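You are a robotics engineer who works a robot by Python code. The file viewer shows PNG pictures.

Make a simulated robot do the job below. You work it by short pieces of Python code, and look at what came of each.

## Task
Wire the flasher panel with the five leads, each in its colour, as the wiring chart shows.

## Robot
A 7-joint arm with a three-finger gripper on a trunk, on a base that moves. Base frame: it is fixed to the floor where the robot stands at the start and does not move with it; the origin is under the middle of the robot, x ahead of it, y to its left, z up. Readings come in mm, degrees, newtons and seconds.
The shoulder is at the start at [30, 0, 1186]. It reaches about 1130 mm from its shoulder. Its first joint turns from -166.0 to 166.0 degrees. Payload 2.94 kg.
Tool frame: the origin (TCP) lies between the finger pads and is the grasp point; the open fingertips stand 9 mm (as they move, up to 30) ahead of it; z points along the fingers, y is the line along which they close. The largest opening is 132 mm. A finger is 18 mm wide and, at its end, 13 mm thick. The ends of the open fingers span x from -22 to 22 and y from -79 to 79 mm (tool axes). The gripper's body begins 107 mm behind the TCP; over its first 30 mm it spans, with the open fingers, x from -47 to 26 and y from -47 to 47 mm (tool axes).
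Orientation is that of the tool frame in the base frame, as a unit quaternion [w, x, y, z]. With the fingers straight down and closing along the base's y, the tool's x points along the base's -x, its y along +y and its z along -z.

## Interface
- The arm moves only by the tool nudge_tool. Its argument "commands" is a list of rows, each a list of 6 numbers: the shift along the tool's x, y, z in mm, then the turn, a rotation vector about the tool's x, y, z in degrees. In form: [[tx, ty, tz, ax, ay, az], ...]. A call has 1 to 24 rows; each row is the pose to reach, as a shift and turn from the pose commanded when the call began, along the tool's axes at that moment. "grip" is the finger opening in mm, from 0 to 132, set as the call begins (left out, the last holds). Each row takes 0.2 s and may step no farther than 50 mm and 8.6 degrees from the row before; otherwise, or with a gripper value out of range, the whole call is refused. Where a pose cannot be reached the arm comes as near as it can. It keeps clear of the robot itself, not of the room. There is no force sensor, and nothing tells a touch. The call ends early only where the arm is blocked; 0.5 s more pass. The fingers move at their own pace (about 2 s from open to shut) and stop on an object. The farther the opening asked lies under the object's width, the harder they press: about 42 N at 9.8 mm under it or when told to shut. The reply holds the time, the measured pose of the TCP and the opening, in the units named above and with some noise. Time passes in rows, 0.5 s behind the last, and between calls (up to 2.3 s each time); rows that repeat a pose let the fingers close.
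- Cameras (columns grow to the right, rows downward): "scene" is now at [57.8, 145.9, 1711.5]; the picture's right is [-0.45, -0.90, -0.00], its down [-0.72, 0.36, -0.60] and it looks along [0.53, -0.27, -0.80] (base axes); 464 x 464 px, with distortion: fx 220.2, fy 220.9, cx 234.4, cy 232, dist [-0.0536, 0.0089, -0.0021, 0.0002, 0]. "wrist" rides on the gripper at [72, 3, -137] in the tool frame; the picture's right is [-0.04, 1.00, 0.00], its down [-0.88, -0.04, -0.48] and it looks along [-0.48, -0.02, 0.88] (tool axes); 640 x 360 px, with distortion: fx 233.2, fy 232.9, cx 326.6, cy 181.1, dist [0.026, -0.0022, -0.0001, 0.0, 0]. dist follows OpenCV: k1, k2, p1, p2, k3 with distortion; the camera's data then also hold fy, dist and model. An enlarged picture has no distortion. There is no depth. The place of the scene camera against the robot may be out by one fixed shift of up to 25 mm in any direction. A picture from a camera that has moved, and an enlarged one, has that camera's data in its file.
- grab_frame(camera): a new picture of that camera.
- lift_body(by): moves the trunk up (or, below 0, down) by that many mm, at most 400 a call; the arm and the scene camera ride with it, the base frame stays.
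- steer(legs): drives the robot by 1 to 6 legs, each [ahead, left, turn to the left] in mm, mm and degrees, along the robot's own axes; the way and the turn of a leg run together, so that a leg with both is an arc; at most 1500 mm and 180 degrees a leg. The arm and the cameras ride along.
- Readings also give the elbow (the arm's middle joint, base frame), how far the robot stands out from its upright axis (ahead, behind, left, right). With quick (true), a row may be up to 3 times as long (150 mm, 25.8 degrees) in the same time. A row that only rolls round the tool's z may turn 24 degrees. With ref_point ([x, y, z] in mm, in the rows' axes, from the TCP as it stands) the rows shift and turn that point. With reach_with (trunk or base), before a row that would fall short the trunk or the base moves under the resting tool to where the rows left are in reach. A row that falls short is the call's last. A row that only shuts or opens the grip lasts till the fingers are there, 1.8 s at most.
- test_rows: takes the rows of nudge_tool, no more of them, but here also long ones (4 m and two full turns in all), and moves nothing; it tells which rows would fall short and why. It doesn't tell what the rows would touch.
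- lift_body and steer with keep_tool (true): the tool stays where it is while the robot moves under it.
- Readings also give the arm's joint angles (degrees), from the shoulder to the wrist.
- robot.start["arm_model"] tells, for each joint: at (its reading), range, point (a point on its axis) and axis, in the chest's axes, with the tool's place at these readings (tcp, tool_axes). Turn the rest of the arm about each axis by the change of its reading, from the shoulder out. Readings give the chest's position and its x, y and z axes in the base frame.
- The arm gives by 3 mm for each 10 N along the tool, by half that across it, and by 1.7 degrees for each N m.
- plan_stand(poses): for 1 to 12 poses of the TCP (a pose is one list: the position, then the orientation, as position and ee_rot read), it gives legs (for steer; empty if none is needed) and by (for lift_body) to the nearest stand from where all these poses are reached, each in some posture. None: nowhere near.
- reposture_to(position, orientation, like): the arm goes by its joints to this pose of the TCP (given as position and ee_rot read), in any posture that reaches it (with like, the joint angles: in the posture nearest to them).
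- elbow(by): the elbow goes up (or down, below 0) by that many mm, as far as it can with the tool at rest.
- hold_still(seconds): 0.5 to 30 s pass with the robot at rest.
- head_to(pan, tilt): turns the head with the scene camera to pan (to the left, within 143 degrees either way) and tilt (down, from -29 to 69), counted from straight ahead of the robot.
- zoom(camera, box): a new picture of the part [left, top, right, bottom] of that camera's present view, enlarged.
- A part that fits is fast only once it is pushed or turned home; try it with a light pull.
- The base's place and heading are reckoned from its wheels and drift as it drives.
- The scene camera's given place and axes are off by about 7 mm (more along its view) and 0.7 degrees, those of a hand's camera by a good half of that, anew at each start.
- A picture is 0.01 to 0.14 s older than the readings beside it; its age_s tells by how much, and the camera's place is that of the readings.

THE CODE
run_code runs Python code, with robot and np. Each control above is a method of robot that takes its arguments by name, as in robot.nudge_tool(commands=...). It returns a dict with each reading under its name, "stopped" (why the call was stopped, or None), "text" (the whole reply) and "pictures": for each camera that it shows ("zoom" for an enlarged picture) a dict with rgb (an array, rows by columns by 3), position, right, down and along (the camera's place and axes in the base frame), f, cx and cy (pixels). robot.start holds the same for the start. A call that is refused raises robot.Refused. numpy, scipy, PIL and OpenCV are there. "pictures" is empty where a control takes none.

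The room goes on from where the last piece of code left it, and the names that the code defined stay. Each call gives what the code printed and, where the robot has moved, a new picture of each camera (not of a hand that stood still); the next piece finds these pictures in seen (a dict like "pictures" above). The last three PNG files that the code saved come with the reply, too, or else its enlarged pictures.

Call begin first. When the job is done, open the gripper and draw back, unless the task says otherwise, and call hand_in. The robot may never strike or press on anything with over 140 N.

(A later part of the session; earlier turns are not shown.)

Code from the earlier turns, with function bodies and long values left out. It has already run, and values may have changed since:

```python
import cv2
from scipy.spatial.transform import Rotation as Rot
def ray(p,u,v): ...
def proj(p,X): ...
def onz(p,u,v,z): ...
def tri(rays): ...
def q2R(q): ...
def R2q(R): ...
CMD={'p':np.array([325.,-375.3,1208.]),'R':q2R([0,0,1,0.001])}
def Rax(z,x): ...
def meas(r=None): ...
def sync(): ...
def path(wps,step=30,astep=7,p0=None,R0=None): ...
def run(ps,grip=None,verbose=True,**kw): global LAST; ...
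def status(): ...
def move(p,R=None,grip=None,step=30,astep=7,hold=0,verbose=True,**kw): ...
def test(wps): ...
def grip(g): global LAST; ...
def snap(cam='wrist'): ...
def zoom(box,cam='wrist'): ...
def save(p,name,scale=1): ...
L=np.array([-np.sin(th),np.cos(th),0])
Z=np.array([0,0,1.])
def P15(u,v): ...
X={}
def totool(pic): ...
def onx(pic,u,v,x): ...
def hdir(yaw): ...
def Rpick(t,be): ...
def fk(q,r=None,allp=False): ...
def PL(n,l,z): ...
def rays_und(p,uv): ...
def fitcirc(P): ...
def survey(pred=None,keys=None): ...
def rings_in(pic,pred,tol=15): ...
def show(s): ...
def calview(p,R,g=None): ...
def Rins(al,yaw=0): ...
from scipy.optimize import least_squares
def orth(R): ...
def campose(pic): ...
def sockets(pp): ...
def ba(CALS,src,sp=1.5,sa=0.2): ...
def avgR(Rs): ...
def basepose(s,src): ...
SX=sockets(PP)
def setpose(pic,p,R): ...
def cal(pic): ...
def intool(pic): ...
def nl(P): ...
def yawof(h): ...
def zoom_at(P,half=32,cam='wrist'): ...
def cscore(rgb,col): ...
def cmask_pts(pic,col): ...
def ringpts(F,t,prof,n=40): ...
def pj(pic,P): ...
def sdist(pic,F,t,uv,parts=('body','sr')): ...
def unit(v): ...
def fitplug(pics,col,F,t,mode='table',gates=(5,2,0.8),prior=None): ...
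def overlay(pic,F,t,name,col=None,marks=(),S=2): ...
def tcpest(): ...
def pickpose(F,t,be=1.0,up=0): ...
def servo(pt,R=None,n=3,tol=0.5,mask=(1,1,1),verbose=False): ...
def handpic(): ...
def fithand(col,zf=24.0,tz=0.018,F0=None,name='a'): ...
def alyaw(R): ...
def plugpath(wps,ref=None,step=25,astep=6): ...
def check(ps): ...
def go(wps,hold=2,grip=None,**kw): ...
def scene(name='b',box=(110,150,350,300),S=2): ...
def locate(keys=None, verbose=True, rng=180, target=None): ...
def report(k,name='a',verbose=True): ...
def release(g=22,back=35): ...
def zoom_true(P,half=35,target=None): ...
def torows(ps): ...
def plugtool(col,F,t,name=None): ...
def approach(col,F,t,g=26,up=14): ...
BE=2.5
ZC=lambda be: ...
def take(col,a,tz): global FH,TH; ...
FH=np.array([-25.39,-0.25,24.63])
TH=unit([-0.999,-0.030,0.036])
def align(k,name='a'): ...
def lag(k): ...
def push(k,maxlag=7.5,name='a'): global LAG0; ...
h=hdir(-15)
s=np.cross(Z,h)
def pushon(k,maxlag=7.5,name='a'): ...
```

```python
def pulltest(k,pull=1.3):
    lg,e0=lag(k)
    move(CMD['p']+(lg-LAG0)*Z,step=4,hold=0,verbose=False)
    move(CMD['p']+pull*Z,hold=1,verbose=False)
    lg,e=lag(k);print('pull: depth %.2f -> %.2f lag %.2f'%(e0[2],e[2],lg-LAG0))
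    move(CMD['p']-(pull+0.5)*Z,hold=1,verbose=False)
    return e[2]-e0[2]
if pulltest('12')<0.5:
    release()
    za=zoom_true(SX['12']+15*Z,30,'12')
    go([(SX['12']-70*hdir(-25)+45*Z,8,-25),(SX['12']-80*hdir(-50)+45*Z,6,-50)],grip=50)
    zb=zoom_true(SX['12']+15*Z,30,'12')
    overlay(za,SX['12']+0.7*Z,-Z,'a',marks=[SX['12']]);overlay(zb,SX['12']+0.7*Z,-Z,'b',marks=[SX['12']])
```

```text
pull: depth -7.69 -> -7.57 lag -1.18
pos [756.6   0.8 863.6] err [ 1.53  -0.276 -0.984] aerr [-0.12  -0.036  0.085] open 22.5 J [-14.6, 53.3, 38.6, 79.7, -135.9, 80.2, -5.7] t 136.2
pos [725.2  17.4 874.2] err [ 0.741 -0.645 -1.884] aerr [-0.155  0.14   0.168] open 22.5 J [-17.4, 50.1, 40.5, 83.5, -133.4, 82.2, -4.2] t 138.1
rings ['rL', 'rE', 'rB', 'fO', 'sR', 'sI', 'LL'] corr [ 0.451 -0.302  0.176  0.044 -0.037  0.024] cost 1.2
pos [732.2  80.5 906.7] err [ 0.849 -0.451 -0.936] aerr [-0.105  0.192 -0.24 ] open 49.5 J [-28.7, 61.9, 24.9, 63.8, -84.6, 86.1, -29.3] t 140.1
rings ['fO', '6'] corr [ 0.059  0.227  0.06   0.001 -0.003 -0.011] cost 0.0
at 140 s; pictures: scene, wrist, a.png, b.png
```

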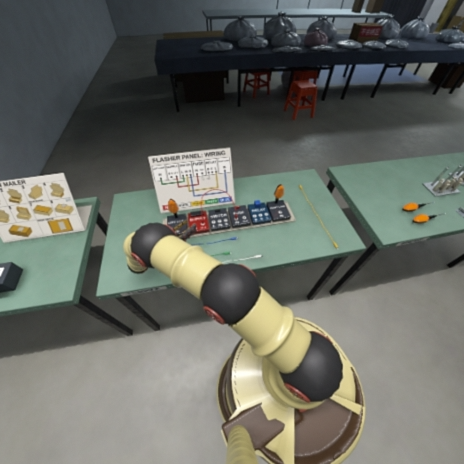

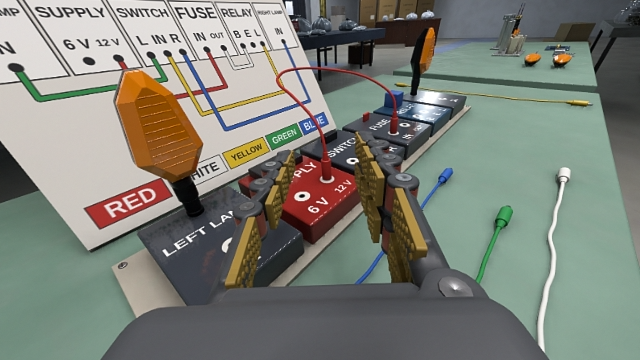

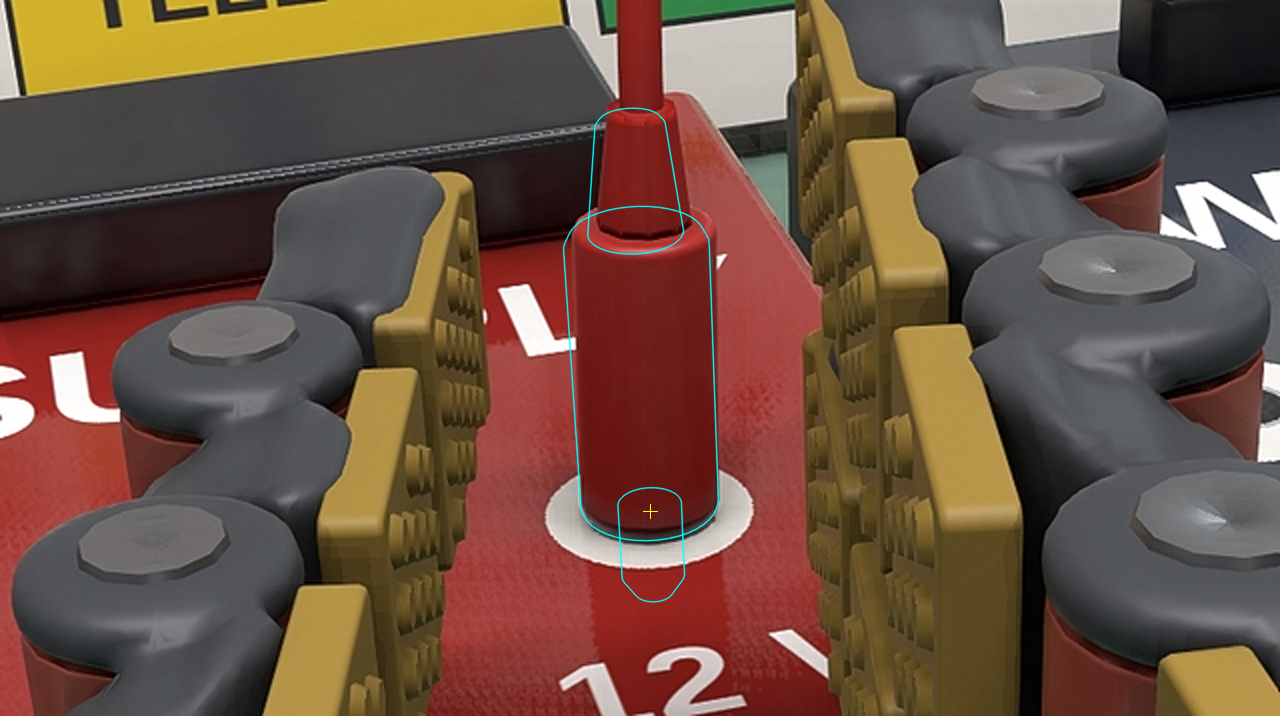

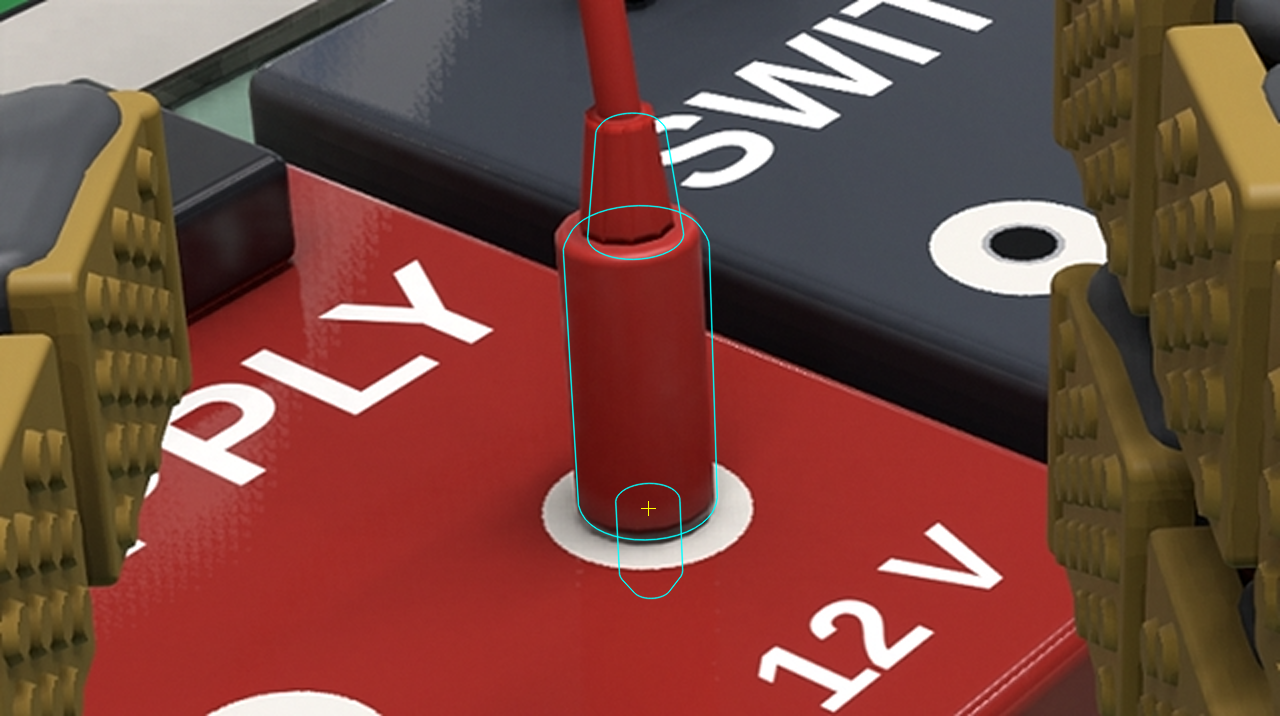

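```python
ref=np.array([-25.5,0,23.])
k='12';h=hdir(-15)
go([(SX[k]-70*hdir(-25)+45*Z,8,-25),(SX[k]-30*h+8*Z,7.5,-15),(SX[k]-14*h+3*Z,7.5,-15)],ref=ref,grip=24)
pt,Rt=locate(target=k);e=pt+Rt@ref-(SX[k]+1*Z);print(e)
move(CMD['p']-e,step=5,hold=1)
pt,Rt=locate(target=k);e=pt+Rt@ref-(SX[k]+1*Z);print(e)
move(CMD['p']-e,step=5,hold=1)
pt,Rt=locate(target=k);e=pt+Rt@ref-(SX[k]+1*Z);print(e)
FH=Rt.T@(SX[k]+1*Z-pt);TH=Rt.T@-Z
overlay(handpic(),FH,TH,'a')
```

```text
pos [744.8   6.4 865.9] err [-1.661  0.228 -0.648] aerr [-0.388  0.139  0.127] open 23.7 J [-15.5, 51.7, 39.1, 81.2, -134.5, 77.1, -5.9] t 142.5
rings ['sR', 'sI', 'LL'] corr [ 0.661  0.19  -0.386  0.031 -0.01  -0.012] cost 0.4
[-12.827   7.251   0.638]
pos [759.9  -2.2 865.4] err [ 0.612 -1.121 -0.51 ] aerr [-0.379  0.215 -0.008] open 23.7 J [-14.3, 52.5, 38.3, 79.8, -135.6, 76.1, -6.7] t 143.6
rings ['sR', 'sI', 'LL'] corr [-0.162  0.368 -0.082  0.027  0.004  0.009] cost 0.1
[ 1.164 -1.252 -0.059]
pos [758.8  -0.3 865.2] err [ 0.677 -0.473 -0.769] aerr [-0.347  0.296  0.129] open 23.7 J [-14.5, 52.4, 38.4, 79.9, -135.4, 76.1, -6.7] t 144.1
rings ['sR', 'sI', 'LL'] corr [ 0.81   0.396 -0.253  0.035 -0.02   0.01 ] cost 0.5
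[0.035 1.022 0.256]
at 144 s; pictures: scene, wrist, a.png
```

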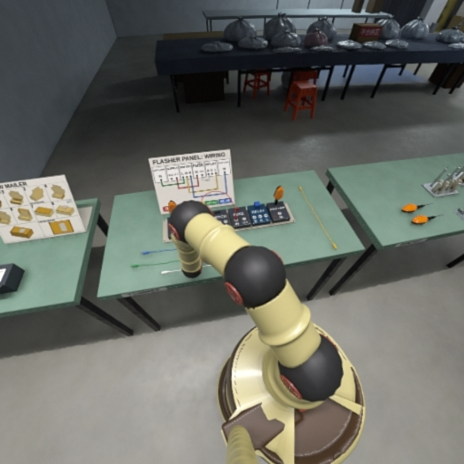

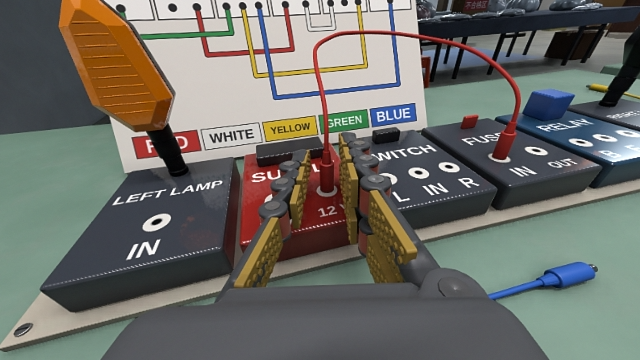

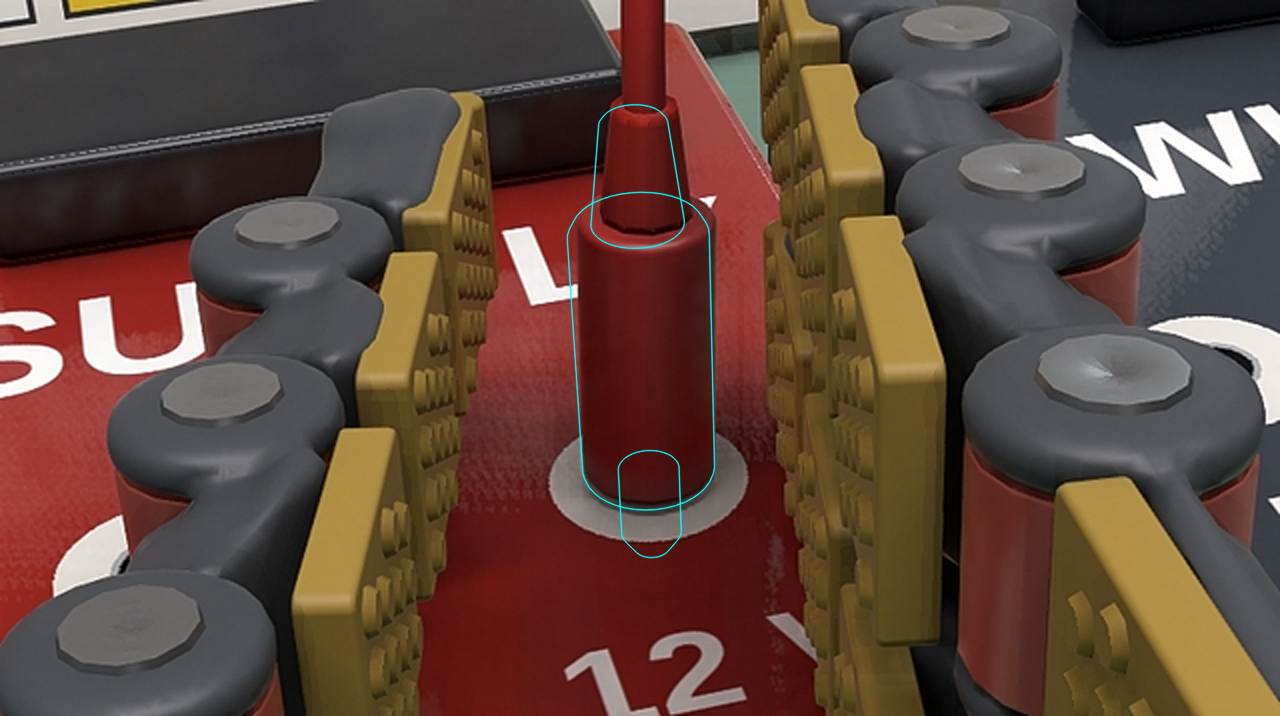

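```python
s=np.cross(Z,h)
move(CMD['p']-1.4*s,hold=1,verbose=False)
pt,Rt=locate(target=k,verbose=False);FH=Rt.T@(SX[k]+1*Z-pt);TH=Rt.T@-Z;print(FH)
LAG0,e=lag(k);print(LAG0,e)
grip(7);grip(0)
report(k,'c',False)
piv=FH+4*TH
R=Rins(4.2,-15);move(CMD['p']+CMD['R']@piv-R@piv-1.5*Z,R,astep=1.2,hold=1,verbose=False)
report(k,'b',False)
d,lg=pushon(k)
```

```text
[-24.926  -1.001  22.709]
-2.0282818293183027 [-0.    -0.001 -8.   ]
pos [758.2  -1.4 864.5] err [ 0.755 -0.348 -1.469] aerr [-0.148  0.077  0.19 ] open 11.9 J [-14.3, 52.4, 38.5, 79.9, -135.6, 76.1, -6.4] t 145.5
pos [758.1  -1.5 864.5] err [ 0.655 -0.448 -1.469] aerr [-0.242  0.013  0.292] open 11.4 J [-14.2, 52.4, 38.5, 80.0, -135.8, 76.3, -6.3] t 146.5
tip-hole: fwd 0.22 left 0.36 up -7.66  axis [0.084 0.172]  true-cmd [ 1.269 -0.3   -1.729]
tip-hole: fwd 0.39 left 0.39 up -7.67  axis [3.337 0.241]  true-cmd [ 1.17  -0.302 -0.235]
depth -8.02 lag 4.47 side 0.61
depth -8.12 lag 7.37 side 0.75
tip-hole: fwd 0.51 left 0.55 up -8.12  axis [3.933 0.318]  true-cmd [ 1.016 -0.047  5.089]
at 148 s; pictures: scene, wrist, c.png, b.png, a.png
```

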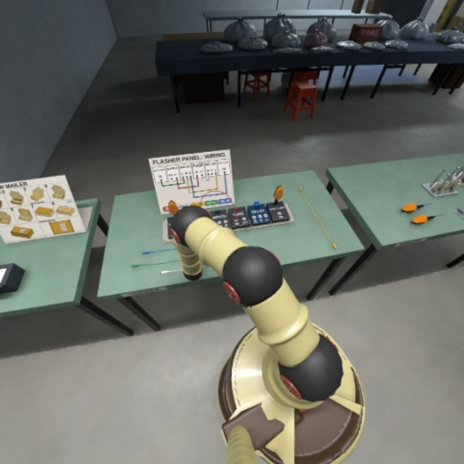

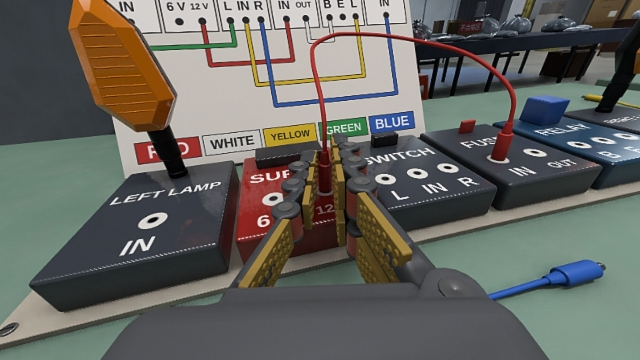

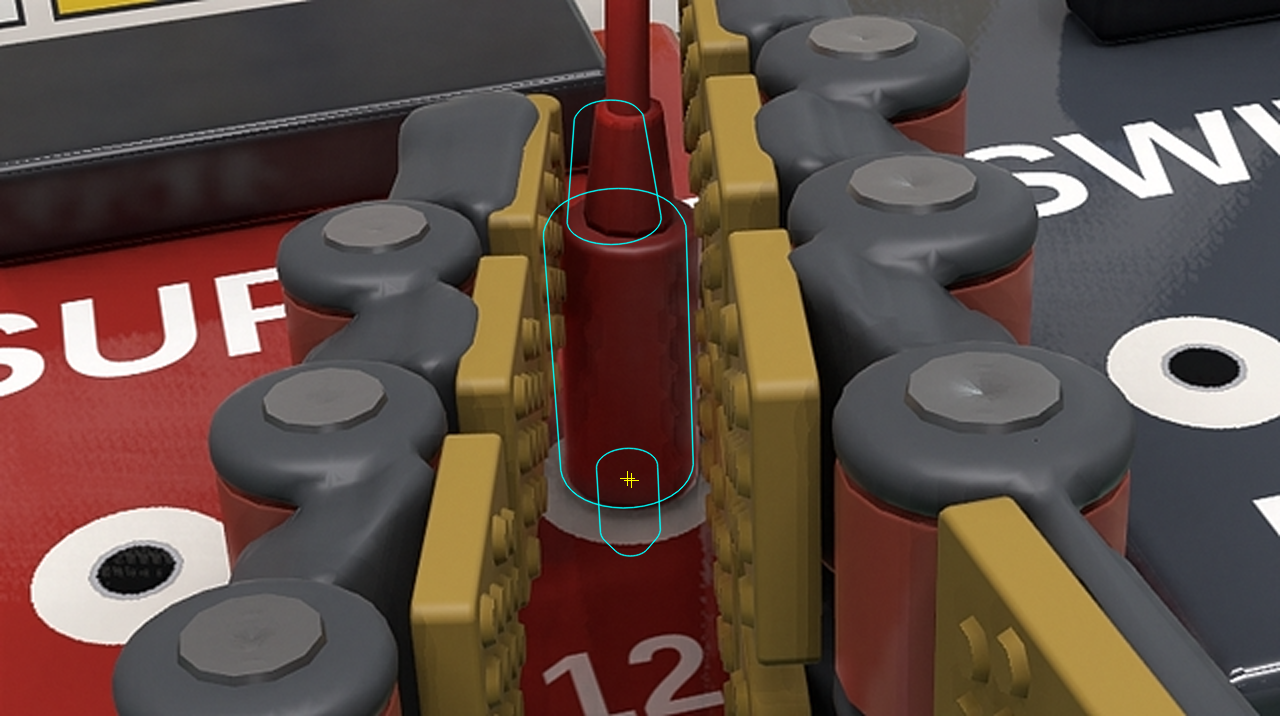

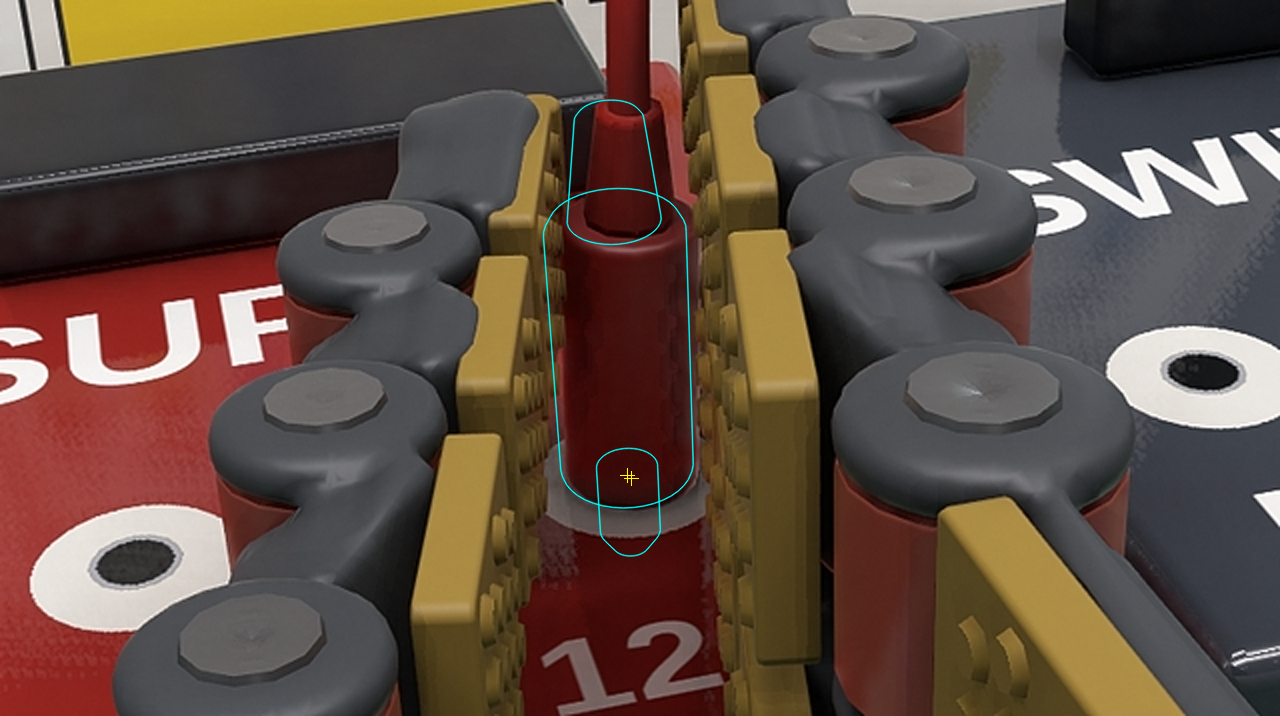

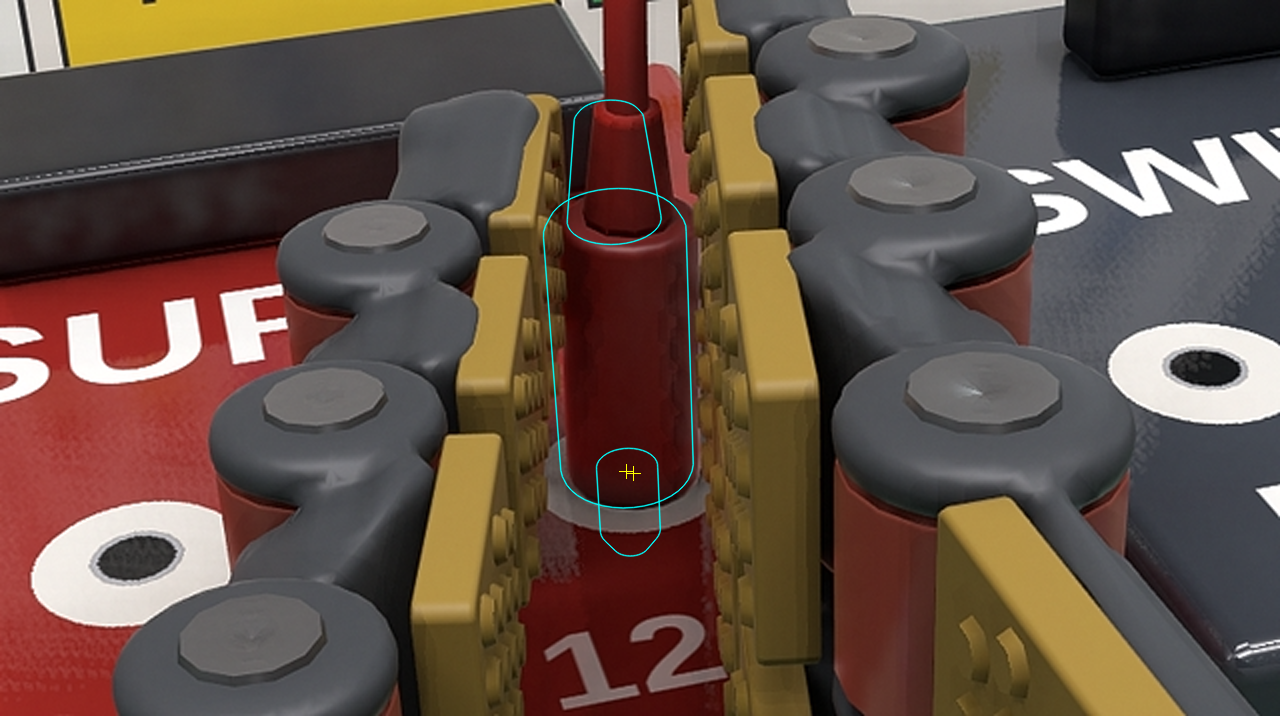

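```python
if pulltest(k)<0.5:
    release()
    go([(PL(680,200,900),10,-25),(PL(620,200,930),30,-55),(PL(570,150,930),90,-100),(PL(540,30,900),90,-190),(PL(523,-69,860),92.5,-270)],grip=28)
    F=X['wh_r_tip']+9.3*L;F[2]=806;t=-L
    zp=zoom_at(F-13*t,35);F,t=fitplug(zp,'white',F,t);print(nl(F),nl(t));overlay(zp,F,t,'a','white')
zs=scene()
```

```text
pull: depth -8.12 -> -8.14 lag -1.31
pos [755.3  -0.8 863.3] err [-0.578 -0.617 -0.873] aerr [-0.005  0.322 -0.168] open 22.1 J [-14.6, 54.1, 39.0, 78.4, -135.6, 79.8, -5.8] t 151.0
pos [727.4  14.6 874.8] err [ 2.134 -2.185 -0.873] aerr [-0.04   0.164 -0.012] open 22.1 J [-17.3, 51.0, 40.9, 82.2, -133.2, 81.7, -4.2] t 153.0
pos [ 497.8 -169.8  882.6] err [ 0.732 -1.575 -0.287] aerr [ 0.052  0.012 -0.06 ] open 28.0 J [18.8, 22.2, 32.4, 101.9, -6.0, 23.2, 90.9] t 165.4
fit n [272] rms 0.283
[523.275 -69.457 806.   ] [-0.027 -1.     0.   ]
at 165 s; pictures: scene, wrist, a.png, b.png
```

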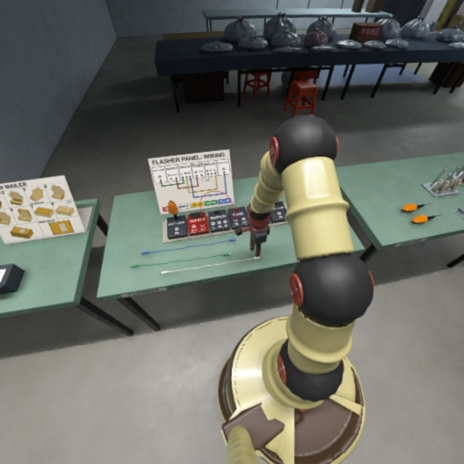

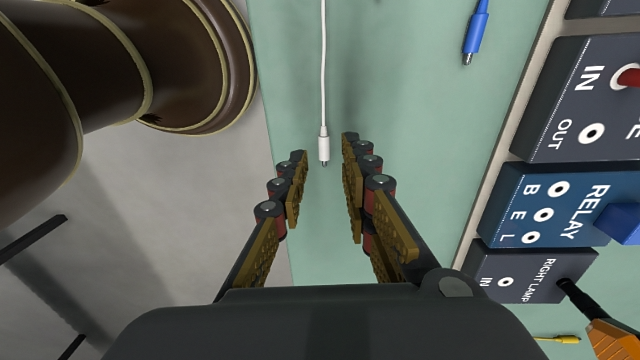

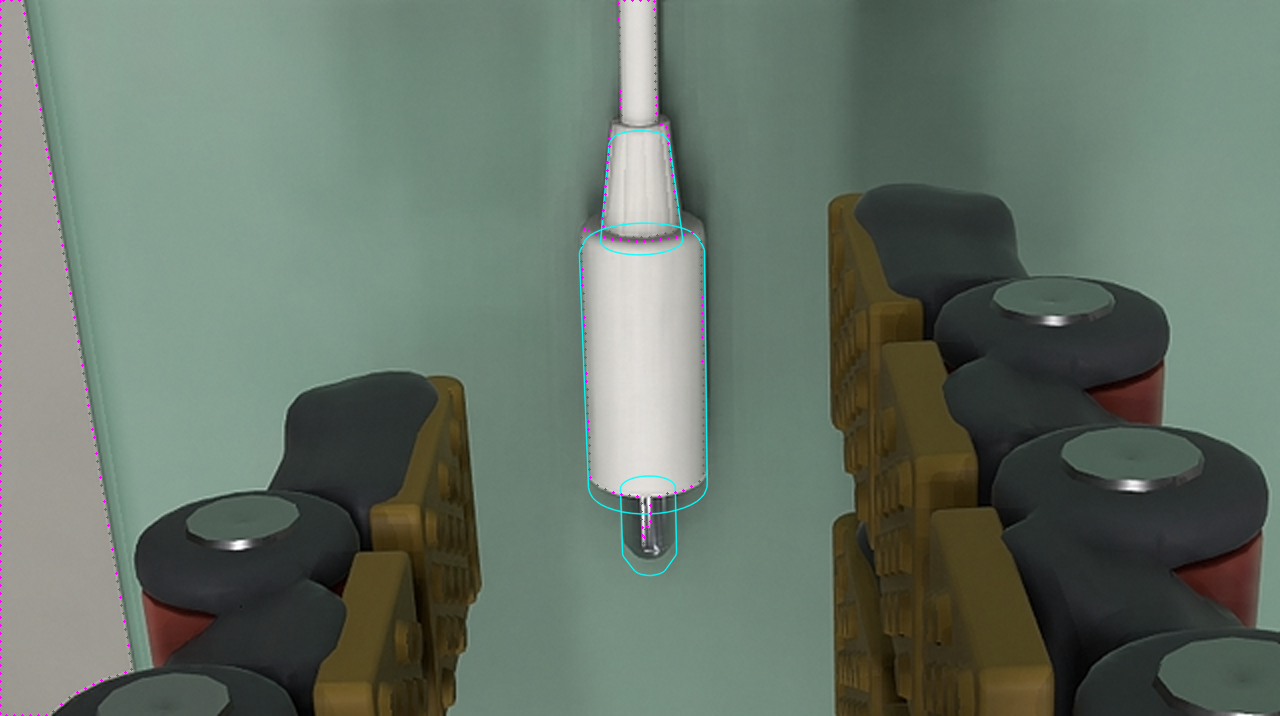

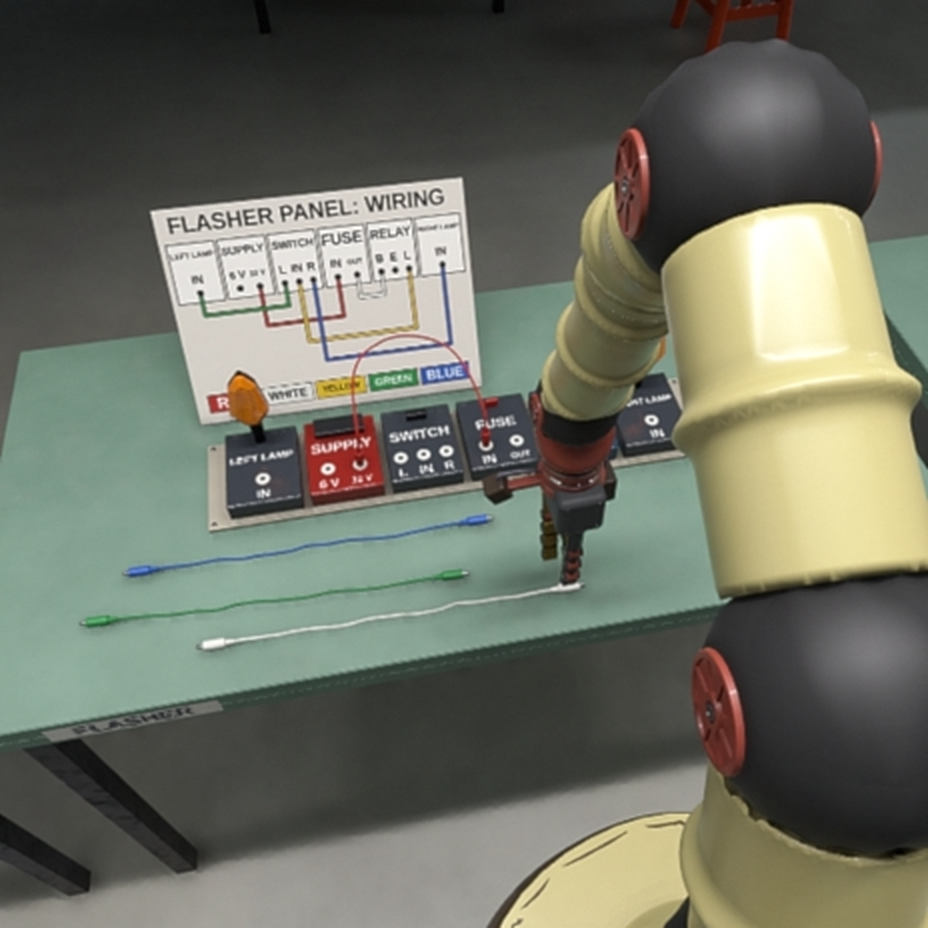

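```python
def cmask_pts(pic,col):
    sc=cv2.GaussianBlur(cscore(pic['rgb'],col),(0,0),0.8);S=3
    m=(cv2.resize(sc,None,fx=S,fy=S,interpolation=cv2.INTER_CUBIC)>0).astype(np.uint8)
    m=cv2.morphologyEx(m,cv2.MORPH_OPEN,cv2.getStructuringElement(cv2.MORPH_ELLIPSE,(27,27)))
    cs,_=cv2.findContours(m,cv2.RETR_EXTERNAL,cv2.CHAIN_APPROX_NONE)
    cs=[c[:,0,:] for c in cs if len(c)>150]
    if not cs: return np.zeros((0,2))
    return (np.vstack(cs)[::4]+0.5)/S-0.5
def fitplug(pics,col,F,t,mode='table',gates=(5,2.5,1.2,0.7),prior=None):
    if isinstance(pics,dict): pics=[pics]
    F=np.array(F,float);t=unit(t);U=[cmask_pts(p,col) for p in pics];b0=0.15
    for gate in gates:
        k=[(F-p['position'])@p['along']/p['f'] for p in pics]
        sel=[];W=[]
        for p,uv,kk in zip(pics,U,k):
            e=pj(p,np.array([F,F-35*t]));dd=e[1]-e[0];s=(uv-e[0])@dd/(dd@dd)
            m=(np.abs(sdist(p,F,t,uv)*kk+b0)<gate)&(s<0.95)
            sel.append(uv[m]);W.append(np.where(s[m]<0.03,1.5,np.where(s[m]>0.7,0.4,1.0)))
        if mode=='table':
            mk=lambda x:(F+[x[0],x[1],0],Rot.from_rotvec([0,0,x[2]/20]).apply(t));n=3
        else:
            a=unit(np.cross(t,pics[0]['along']));b=np.cross(t,a)
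            mk=lambda x:(F+x[:3],unit(t+a*x[3]/20+b*x[4]/20));n=5
        def res(x):
            F2,t2=mk(x);o=np.concatenate([(sdist(p,F2,t2,s)*kk+b0+x[-1])*w for p,s,kk,w in zip(pics,sel,k,W)])
            o=np.r_[o,(b0+x[-1]-0.15)*3]
            return o if prior is None else np.r_[o,prior(F2,t2)]
        r=least_squares(res,np.zeros(n+1),loss='soft_l1',f_scale=gate/5,jac='3-point')
        F,t=mk(r.x);b0+=r.x[-1]
    print('fit n',[len(s) for s in sel],'rms',round(float(np.sqrt(np.mean(r.fun**2))),3),'bias',round(b0,2),end=' | ')
    return F,t
F,t=fitplug(zp,'white',F,t);print(nl(F),nl(t));overlay(zp,F,t,'b','white')
XF=-25.3
def pickpose(F,t,be=None,up=0):
    be=BE if be is None else be
    R=Rins(90+be,yawof(-t))
    p=F-R@np.array([XF,0,24.0]); p[2]=ZC(be)+up
    return p,R
def lower(col,F,t,pe):
    pt,R=pickpose(F,t)
    move(CMD['p']+(pt-pe)-0.3*Z,R,step=4,hold=1,verbose=False)
    F,t,a,pe=plugtool(col,F,t,'a')
    if pe[2]>ZC(BE)+0.7:
        move(CMD['p']-(pe[2]-ZC(BE)+0.3)*Z,hold=1,verbose=False);F,t,a,pe=plugtool(col,F,t,'a')
    return F,t,a,pe
F,t,pe=approach('white',F,t,g=24)
F,t,a,pe=lower('white',F,t,pe)
```

```text
fit n [286] rms 0.061 bias 0.26 | [523.327 -67.93  806.   ] [-0.027 -1.     0.   ]
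fit n [270] rms 0.119 bias 0.47 | plug [523.366 -67.745 806.   ] yaw -91.7 in tool [-24.79  -1.25  39.83] [-0.999 -0.006  0.043] tcp z 844.72
fit n [221] rms 0.408 bias 1.42 | plug [522.389 -70.33  806.   ] yaw -92.3 in tool [-26.31   -0.322  34.668] [-0.999 -0.018  0.043] tcp z 839.5
fit n [231] rms 0.488 bias 1.96 | plug [522.222 -70.089 806.   ] yaw -94.9 in tool [-24.919  -0.689  25.721] [-0.998 -0.043  0.045] tcp z 830.56
at 169 s; pictures: scene, wrist, b.png, a.png
```

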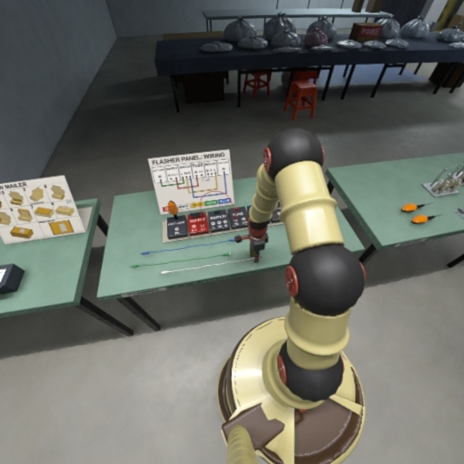

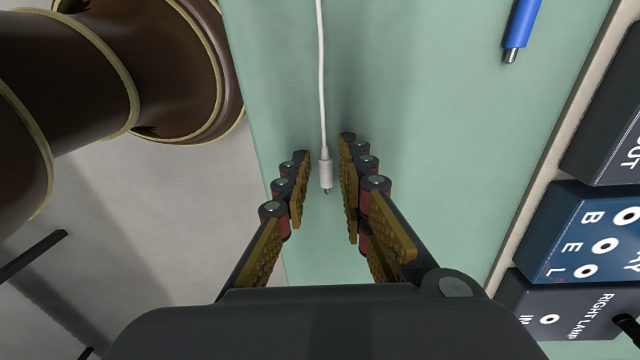

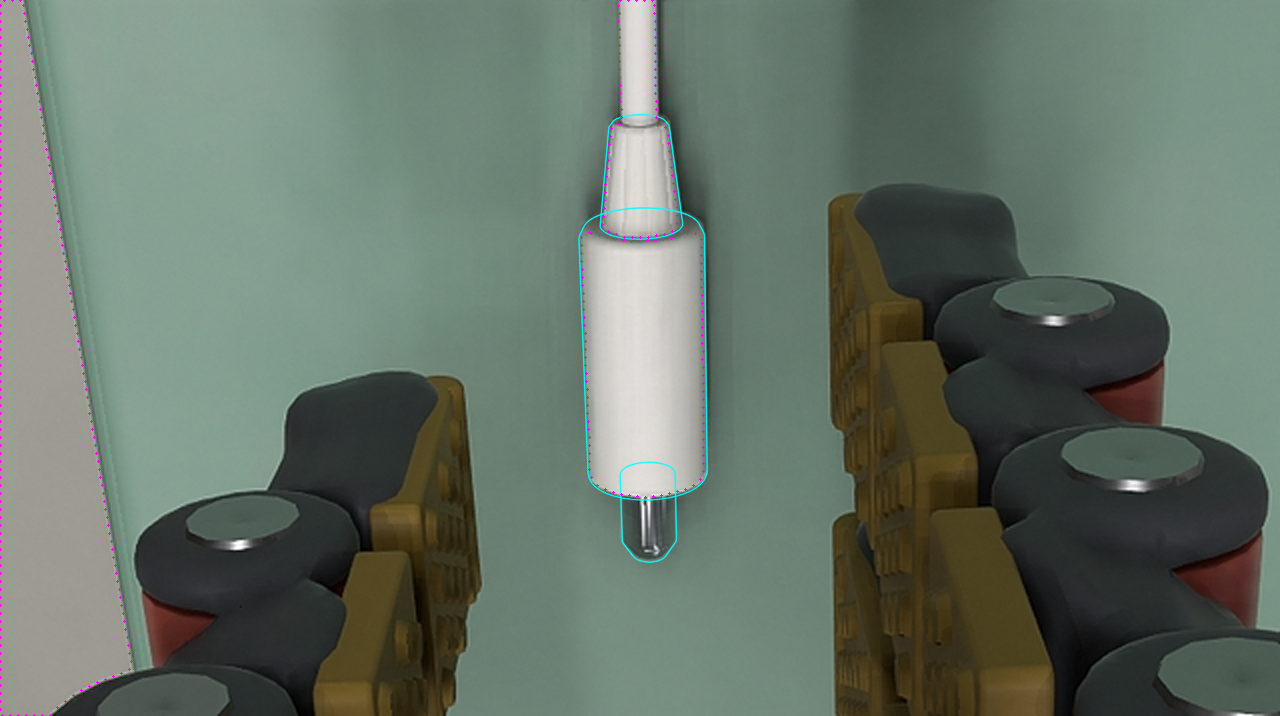

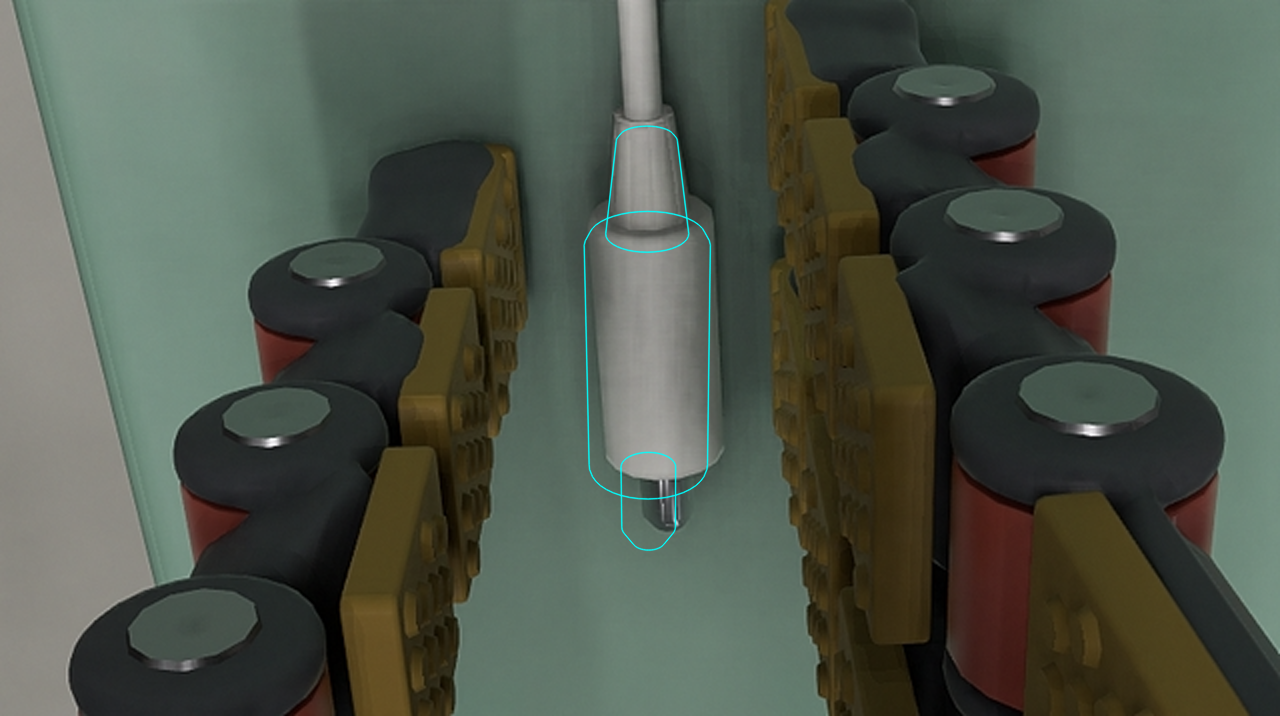

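```python
zw=zoom_at(F-13*t,35)
print(zw['rgb'][175,290:370:4].tolist())
grip(5)
hw=handpic()
go([(PL(523,-110,816),92.5,90),(PL(530,-200,818),92.5,97),(PL(590,-340,816),92.5,110),(PL(592,-345,807),92.5,110)],step=15,hold=1)
zs=scene()
```

```text
[[81, 97, 88], [82, 92, 85], [126, 129, 121], [134, 136, 130], [147, 148, 143], [158, 158, 153], [165, 165, 160], [166, 165, 161], [164, 163, 160], [165, 163, 160], [154, 154, 150], [143, 143, 138], [131, 132, 127], [116, 119, 113], [103, 106, 100], [93, 98, 91], [80, 88, 80], [55, 67, 60], [59, 72, 65], [60, 72, 65]]
pos [ 496.7 -168.5  829.1] err [-0.137 -0.091 -1.011] aerr [ 0.017 -0.196  0.076] open 11.6 J [18.7, 27.3, 35.2, 98.9, -7.9, 18.2, 95.1] t 169.7
pos [ 489.1 -454.6  829.8] err [ 0.868 -2.511 -0.087] aerr [-0.265  0.121  0.159] open 12.0 J [43.9, 42.0, 25.8, 79.6, -3.8, 30.5, 43.3] t 174.8
at 175 s; pictures: scene, wrist, b.png
```

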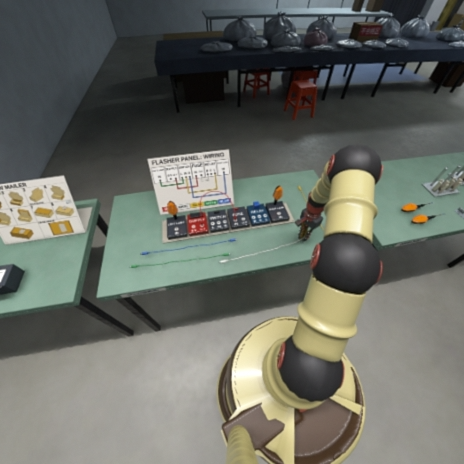

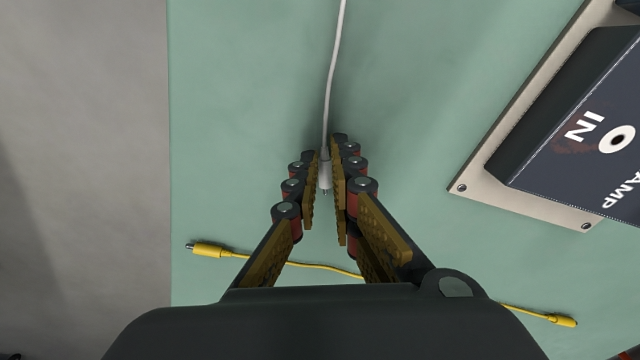

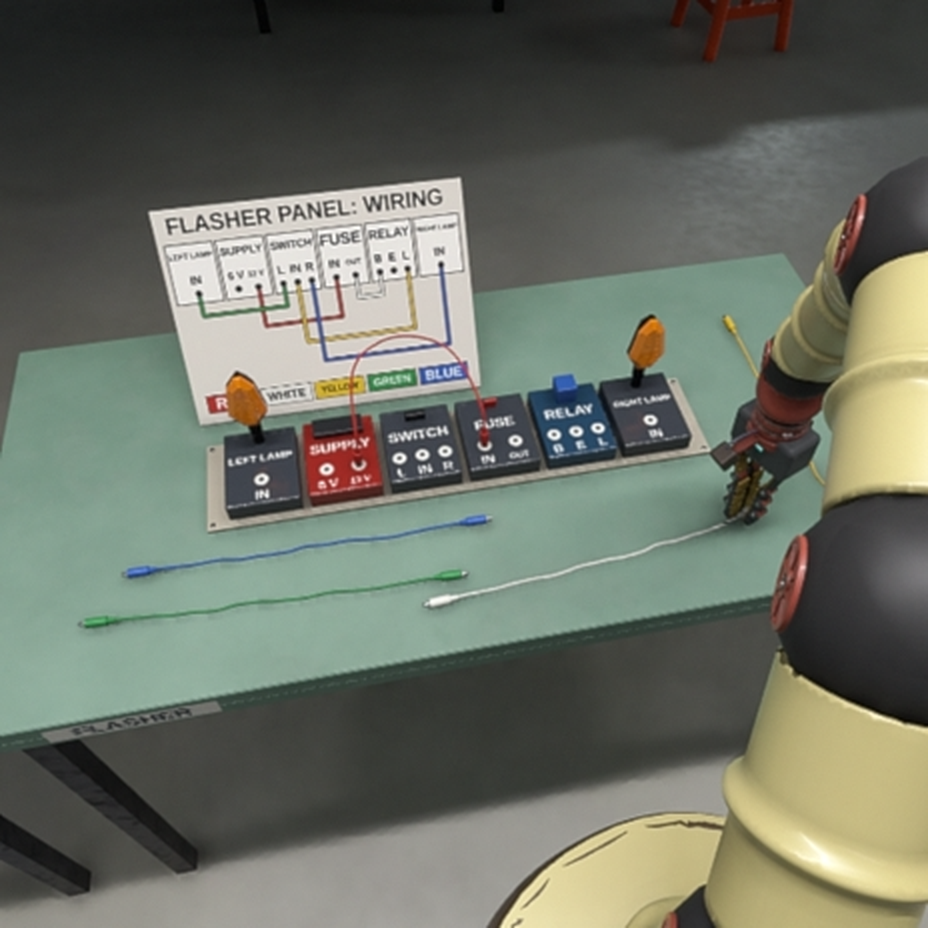

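```python
_cs=cscore
def cscore(rgb,col):
    if col!='white': return _cs(rgb,col)
    a=rgb.astype(np.float32);r,g,b=a[...,0],a[...,1],a[...,2];s=r+g+b+12
    return np.minimum(np.minimum((r-g)/s+0.028,b/s-0.27),(r-72)/600)
Fw,tw=fitplug(zw,'white',PL(523.3,-68,806),-L);print(nl(Fw),nl(tw));overlay(zw,Fw,tw,'c','white')
def sc_xy(zs,u,v,z=806,S=2): return onz(zs,(u+.5)/S-.5,(v+.5)/S-.5,z)
SOFF=np.mean([SX[k]-sc_xy(zs,u,v,835.3) for k,u,v in [('LL',262,479),('sI',424,455),('RL',651,420)]],0);print(nl(SOFF))
F=sc_xy(zs,432,603)+SOFF;t=unit(sc_xy(zs,432,603)-sc_xy(zs,452,599));print(nl(F),yawof(t))
grip(24);move(CMD['p']+60*Z,step=15,verbose=False)
yw=yawof(-t)%360
go([(PL(570,-150,880),91,170),(F+50*Z,92.5,yw)],grip=28)
zp=zoom_at(F-13*t,35);F,t=fitplug(zp,'white',F,t,gates=(9,5,2.5,1.2,.7));print(nl(F),nl(t));overlay(zp,F,t,'a','white')
```

```text
fit n [278] rms 0.116 bias 0.33 | [523.904 -68.459 806.   ] [-0.032 -0.999  0.   ]
[ 0.046 12.332 -0.036]
[537.884 118.634 805.964] 90.3704866229338
pos [ 489.4 -454.3  830.3] err [ 1.168 -2.211  0.413] aerr [0.142 0.059 0.084] open 23.7 J [44.1, 42.1, 25.6, 79.4, -2.8, 30.9, 42.2] t 175.7
pos [544.9 -41.  879.2] err [ 0.425 -0.693  0.349] aerr [-0.267  0.246  0.147] open 27.9 J [5.9, 23.3, 33.8, 98.0, 5.3, 24.7, -87.1] t 184.9
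fit n [284] rms 0.097 bias 0.15 | [536.994 119.441 805.964] [-0.058  0.998  0.   ]
at 185 s; pictures: scene, wrist, c.png, a.png
```

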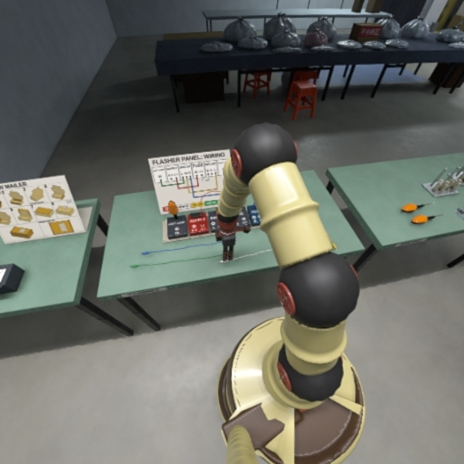

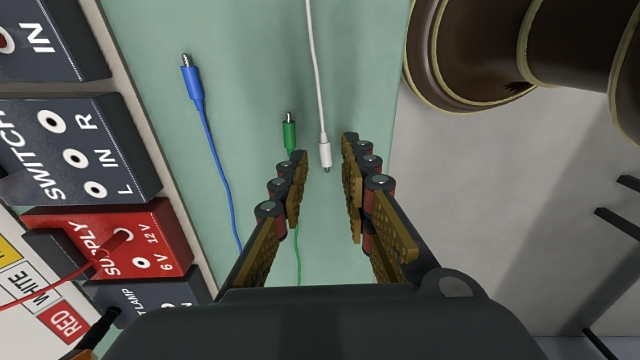

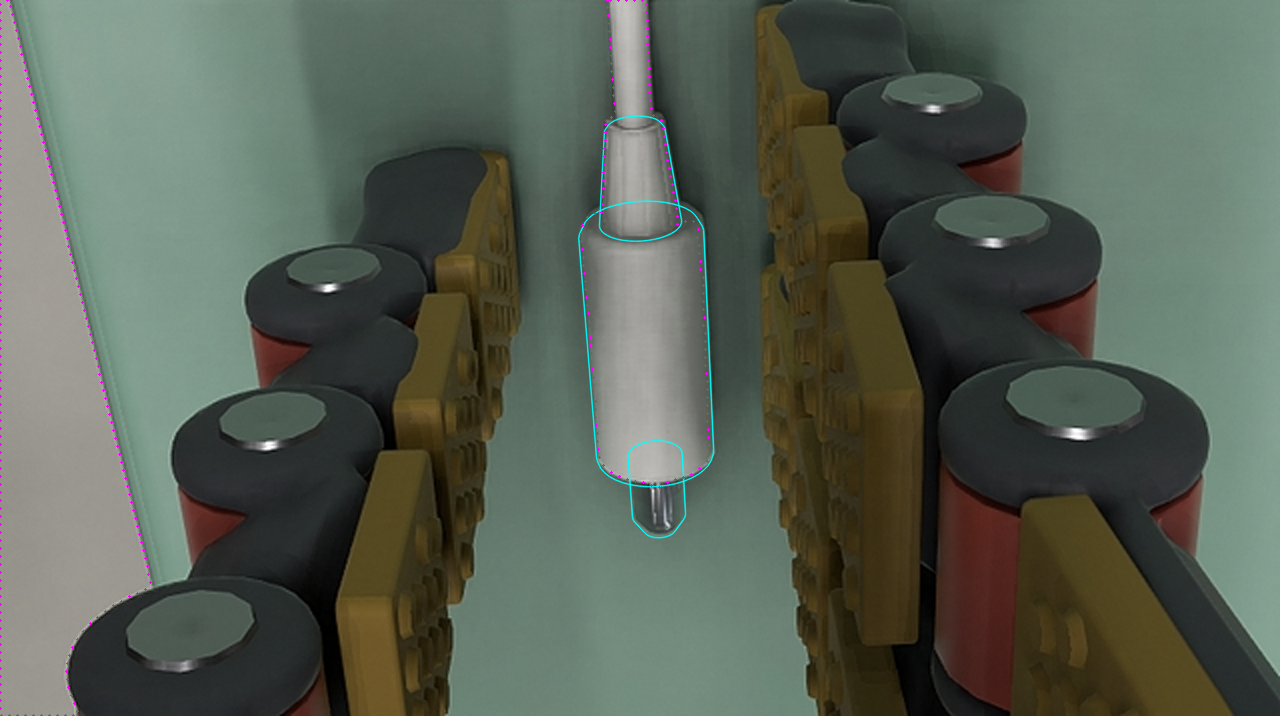

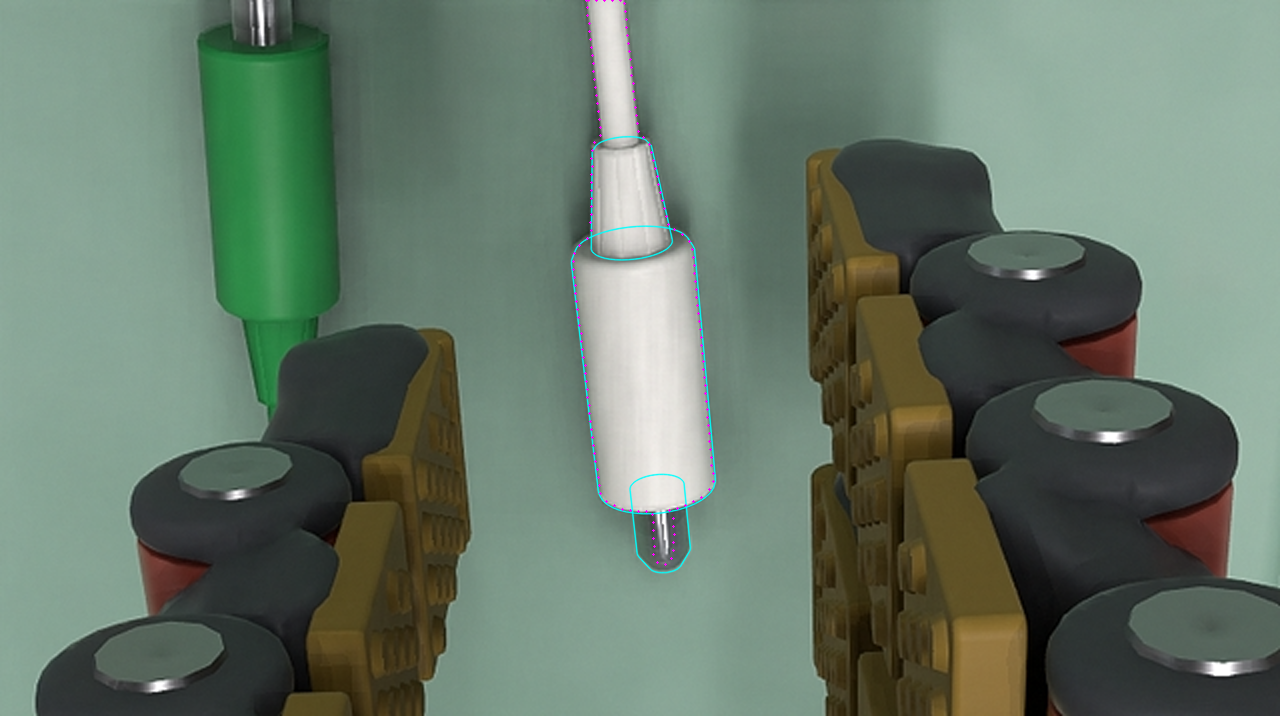

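```python
BE=3.5
F,t,pe=approach('white',F,t,g=22)
F,t,a,pe=lower('white',F,t,pe)
tz=np.sin(np.radians(BE))-0.02
take('white',a,tz);ZF_,TZ_=a[2],tz
```

```text
fit n [276] rms 0.131 bias 0.39 | plug [537.188 119.927 805.964] yaw 93.3 in tool [-26.069   0.542  39.6  ] [-0.998 -0.002  0.055] tcp z 844.07
fit n [283] rms 0.152 bias 0.53 | plug [538.03  119.545 805.964] yaw 92.6 in tool [-23.837   0.036  34.788] [-0.998 -0.013  0.054] tcp z 839.41
fit n [269] rms 0.126 bias 0.4 | plug [537.44  120.2   805.964] yaw 93.1 in tool [-25.924  -0.435  26.793] [-0.999  0.003  0.053] tcp z 831.34
fit n [276] rms 0.115 bias 0.41 | plug [536.867 119.168 805.964] yaw 93.2 in tool [-26.004  -0.283  25.678] [-0.999  0.005  0.053] tcp z 830.23
pos [543.8 -41.1 829.5] err [-0.514 -1.421 -0.842] aerr [-0.236  0.046 -0.016] open 12.1 J [6.3, 27.8, 36.2, 95.1, 9.5, 20.5, -93.8] t 189.3
pos [544.2 -40.9 829.5] err [-0.114 -1.221 -0.842] aerr [-0.309  0.135 -0.013] open 11.8 J [6.2, 28.0, 36.1, 95.0, 9.1, 20.8, -93.4] t 190.3
pos [545.1 -39.4 854.1] err [ 0.786  0.279 -1.242] aerr [-0.309  0.135 -0.013] open 11.8 J [6.3, 25.3, 35.3, 96.5, 8.4, 22.7, -92.7] t 191.5
fit n [186] rms 0.249 bias 0.72 | in hand [-26.89   -0.687  25.678] [-0.999 -0.023  0.041]
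at 191 s; pictures: scene, wrist, a.png, c.png
```

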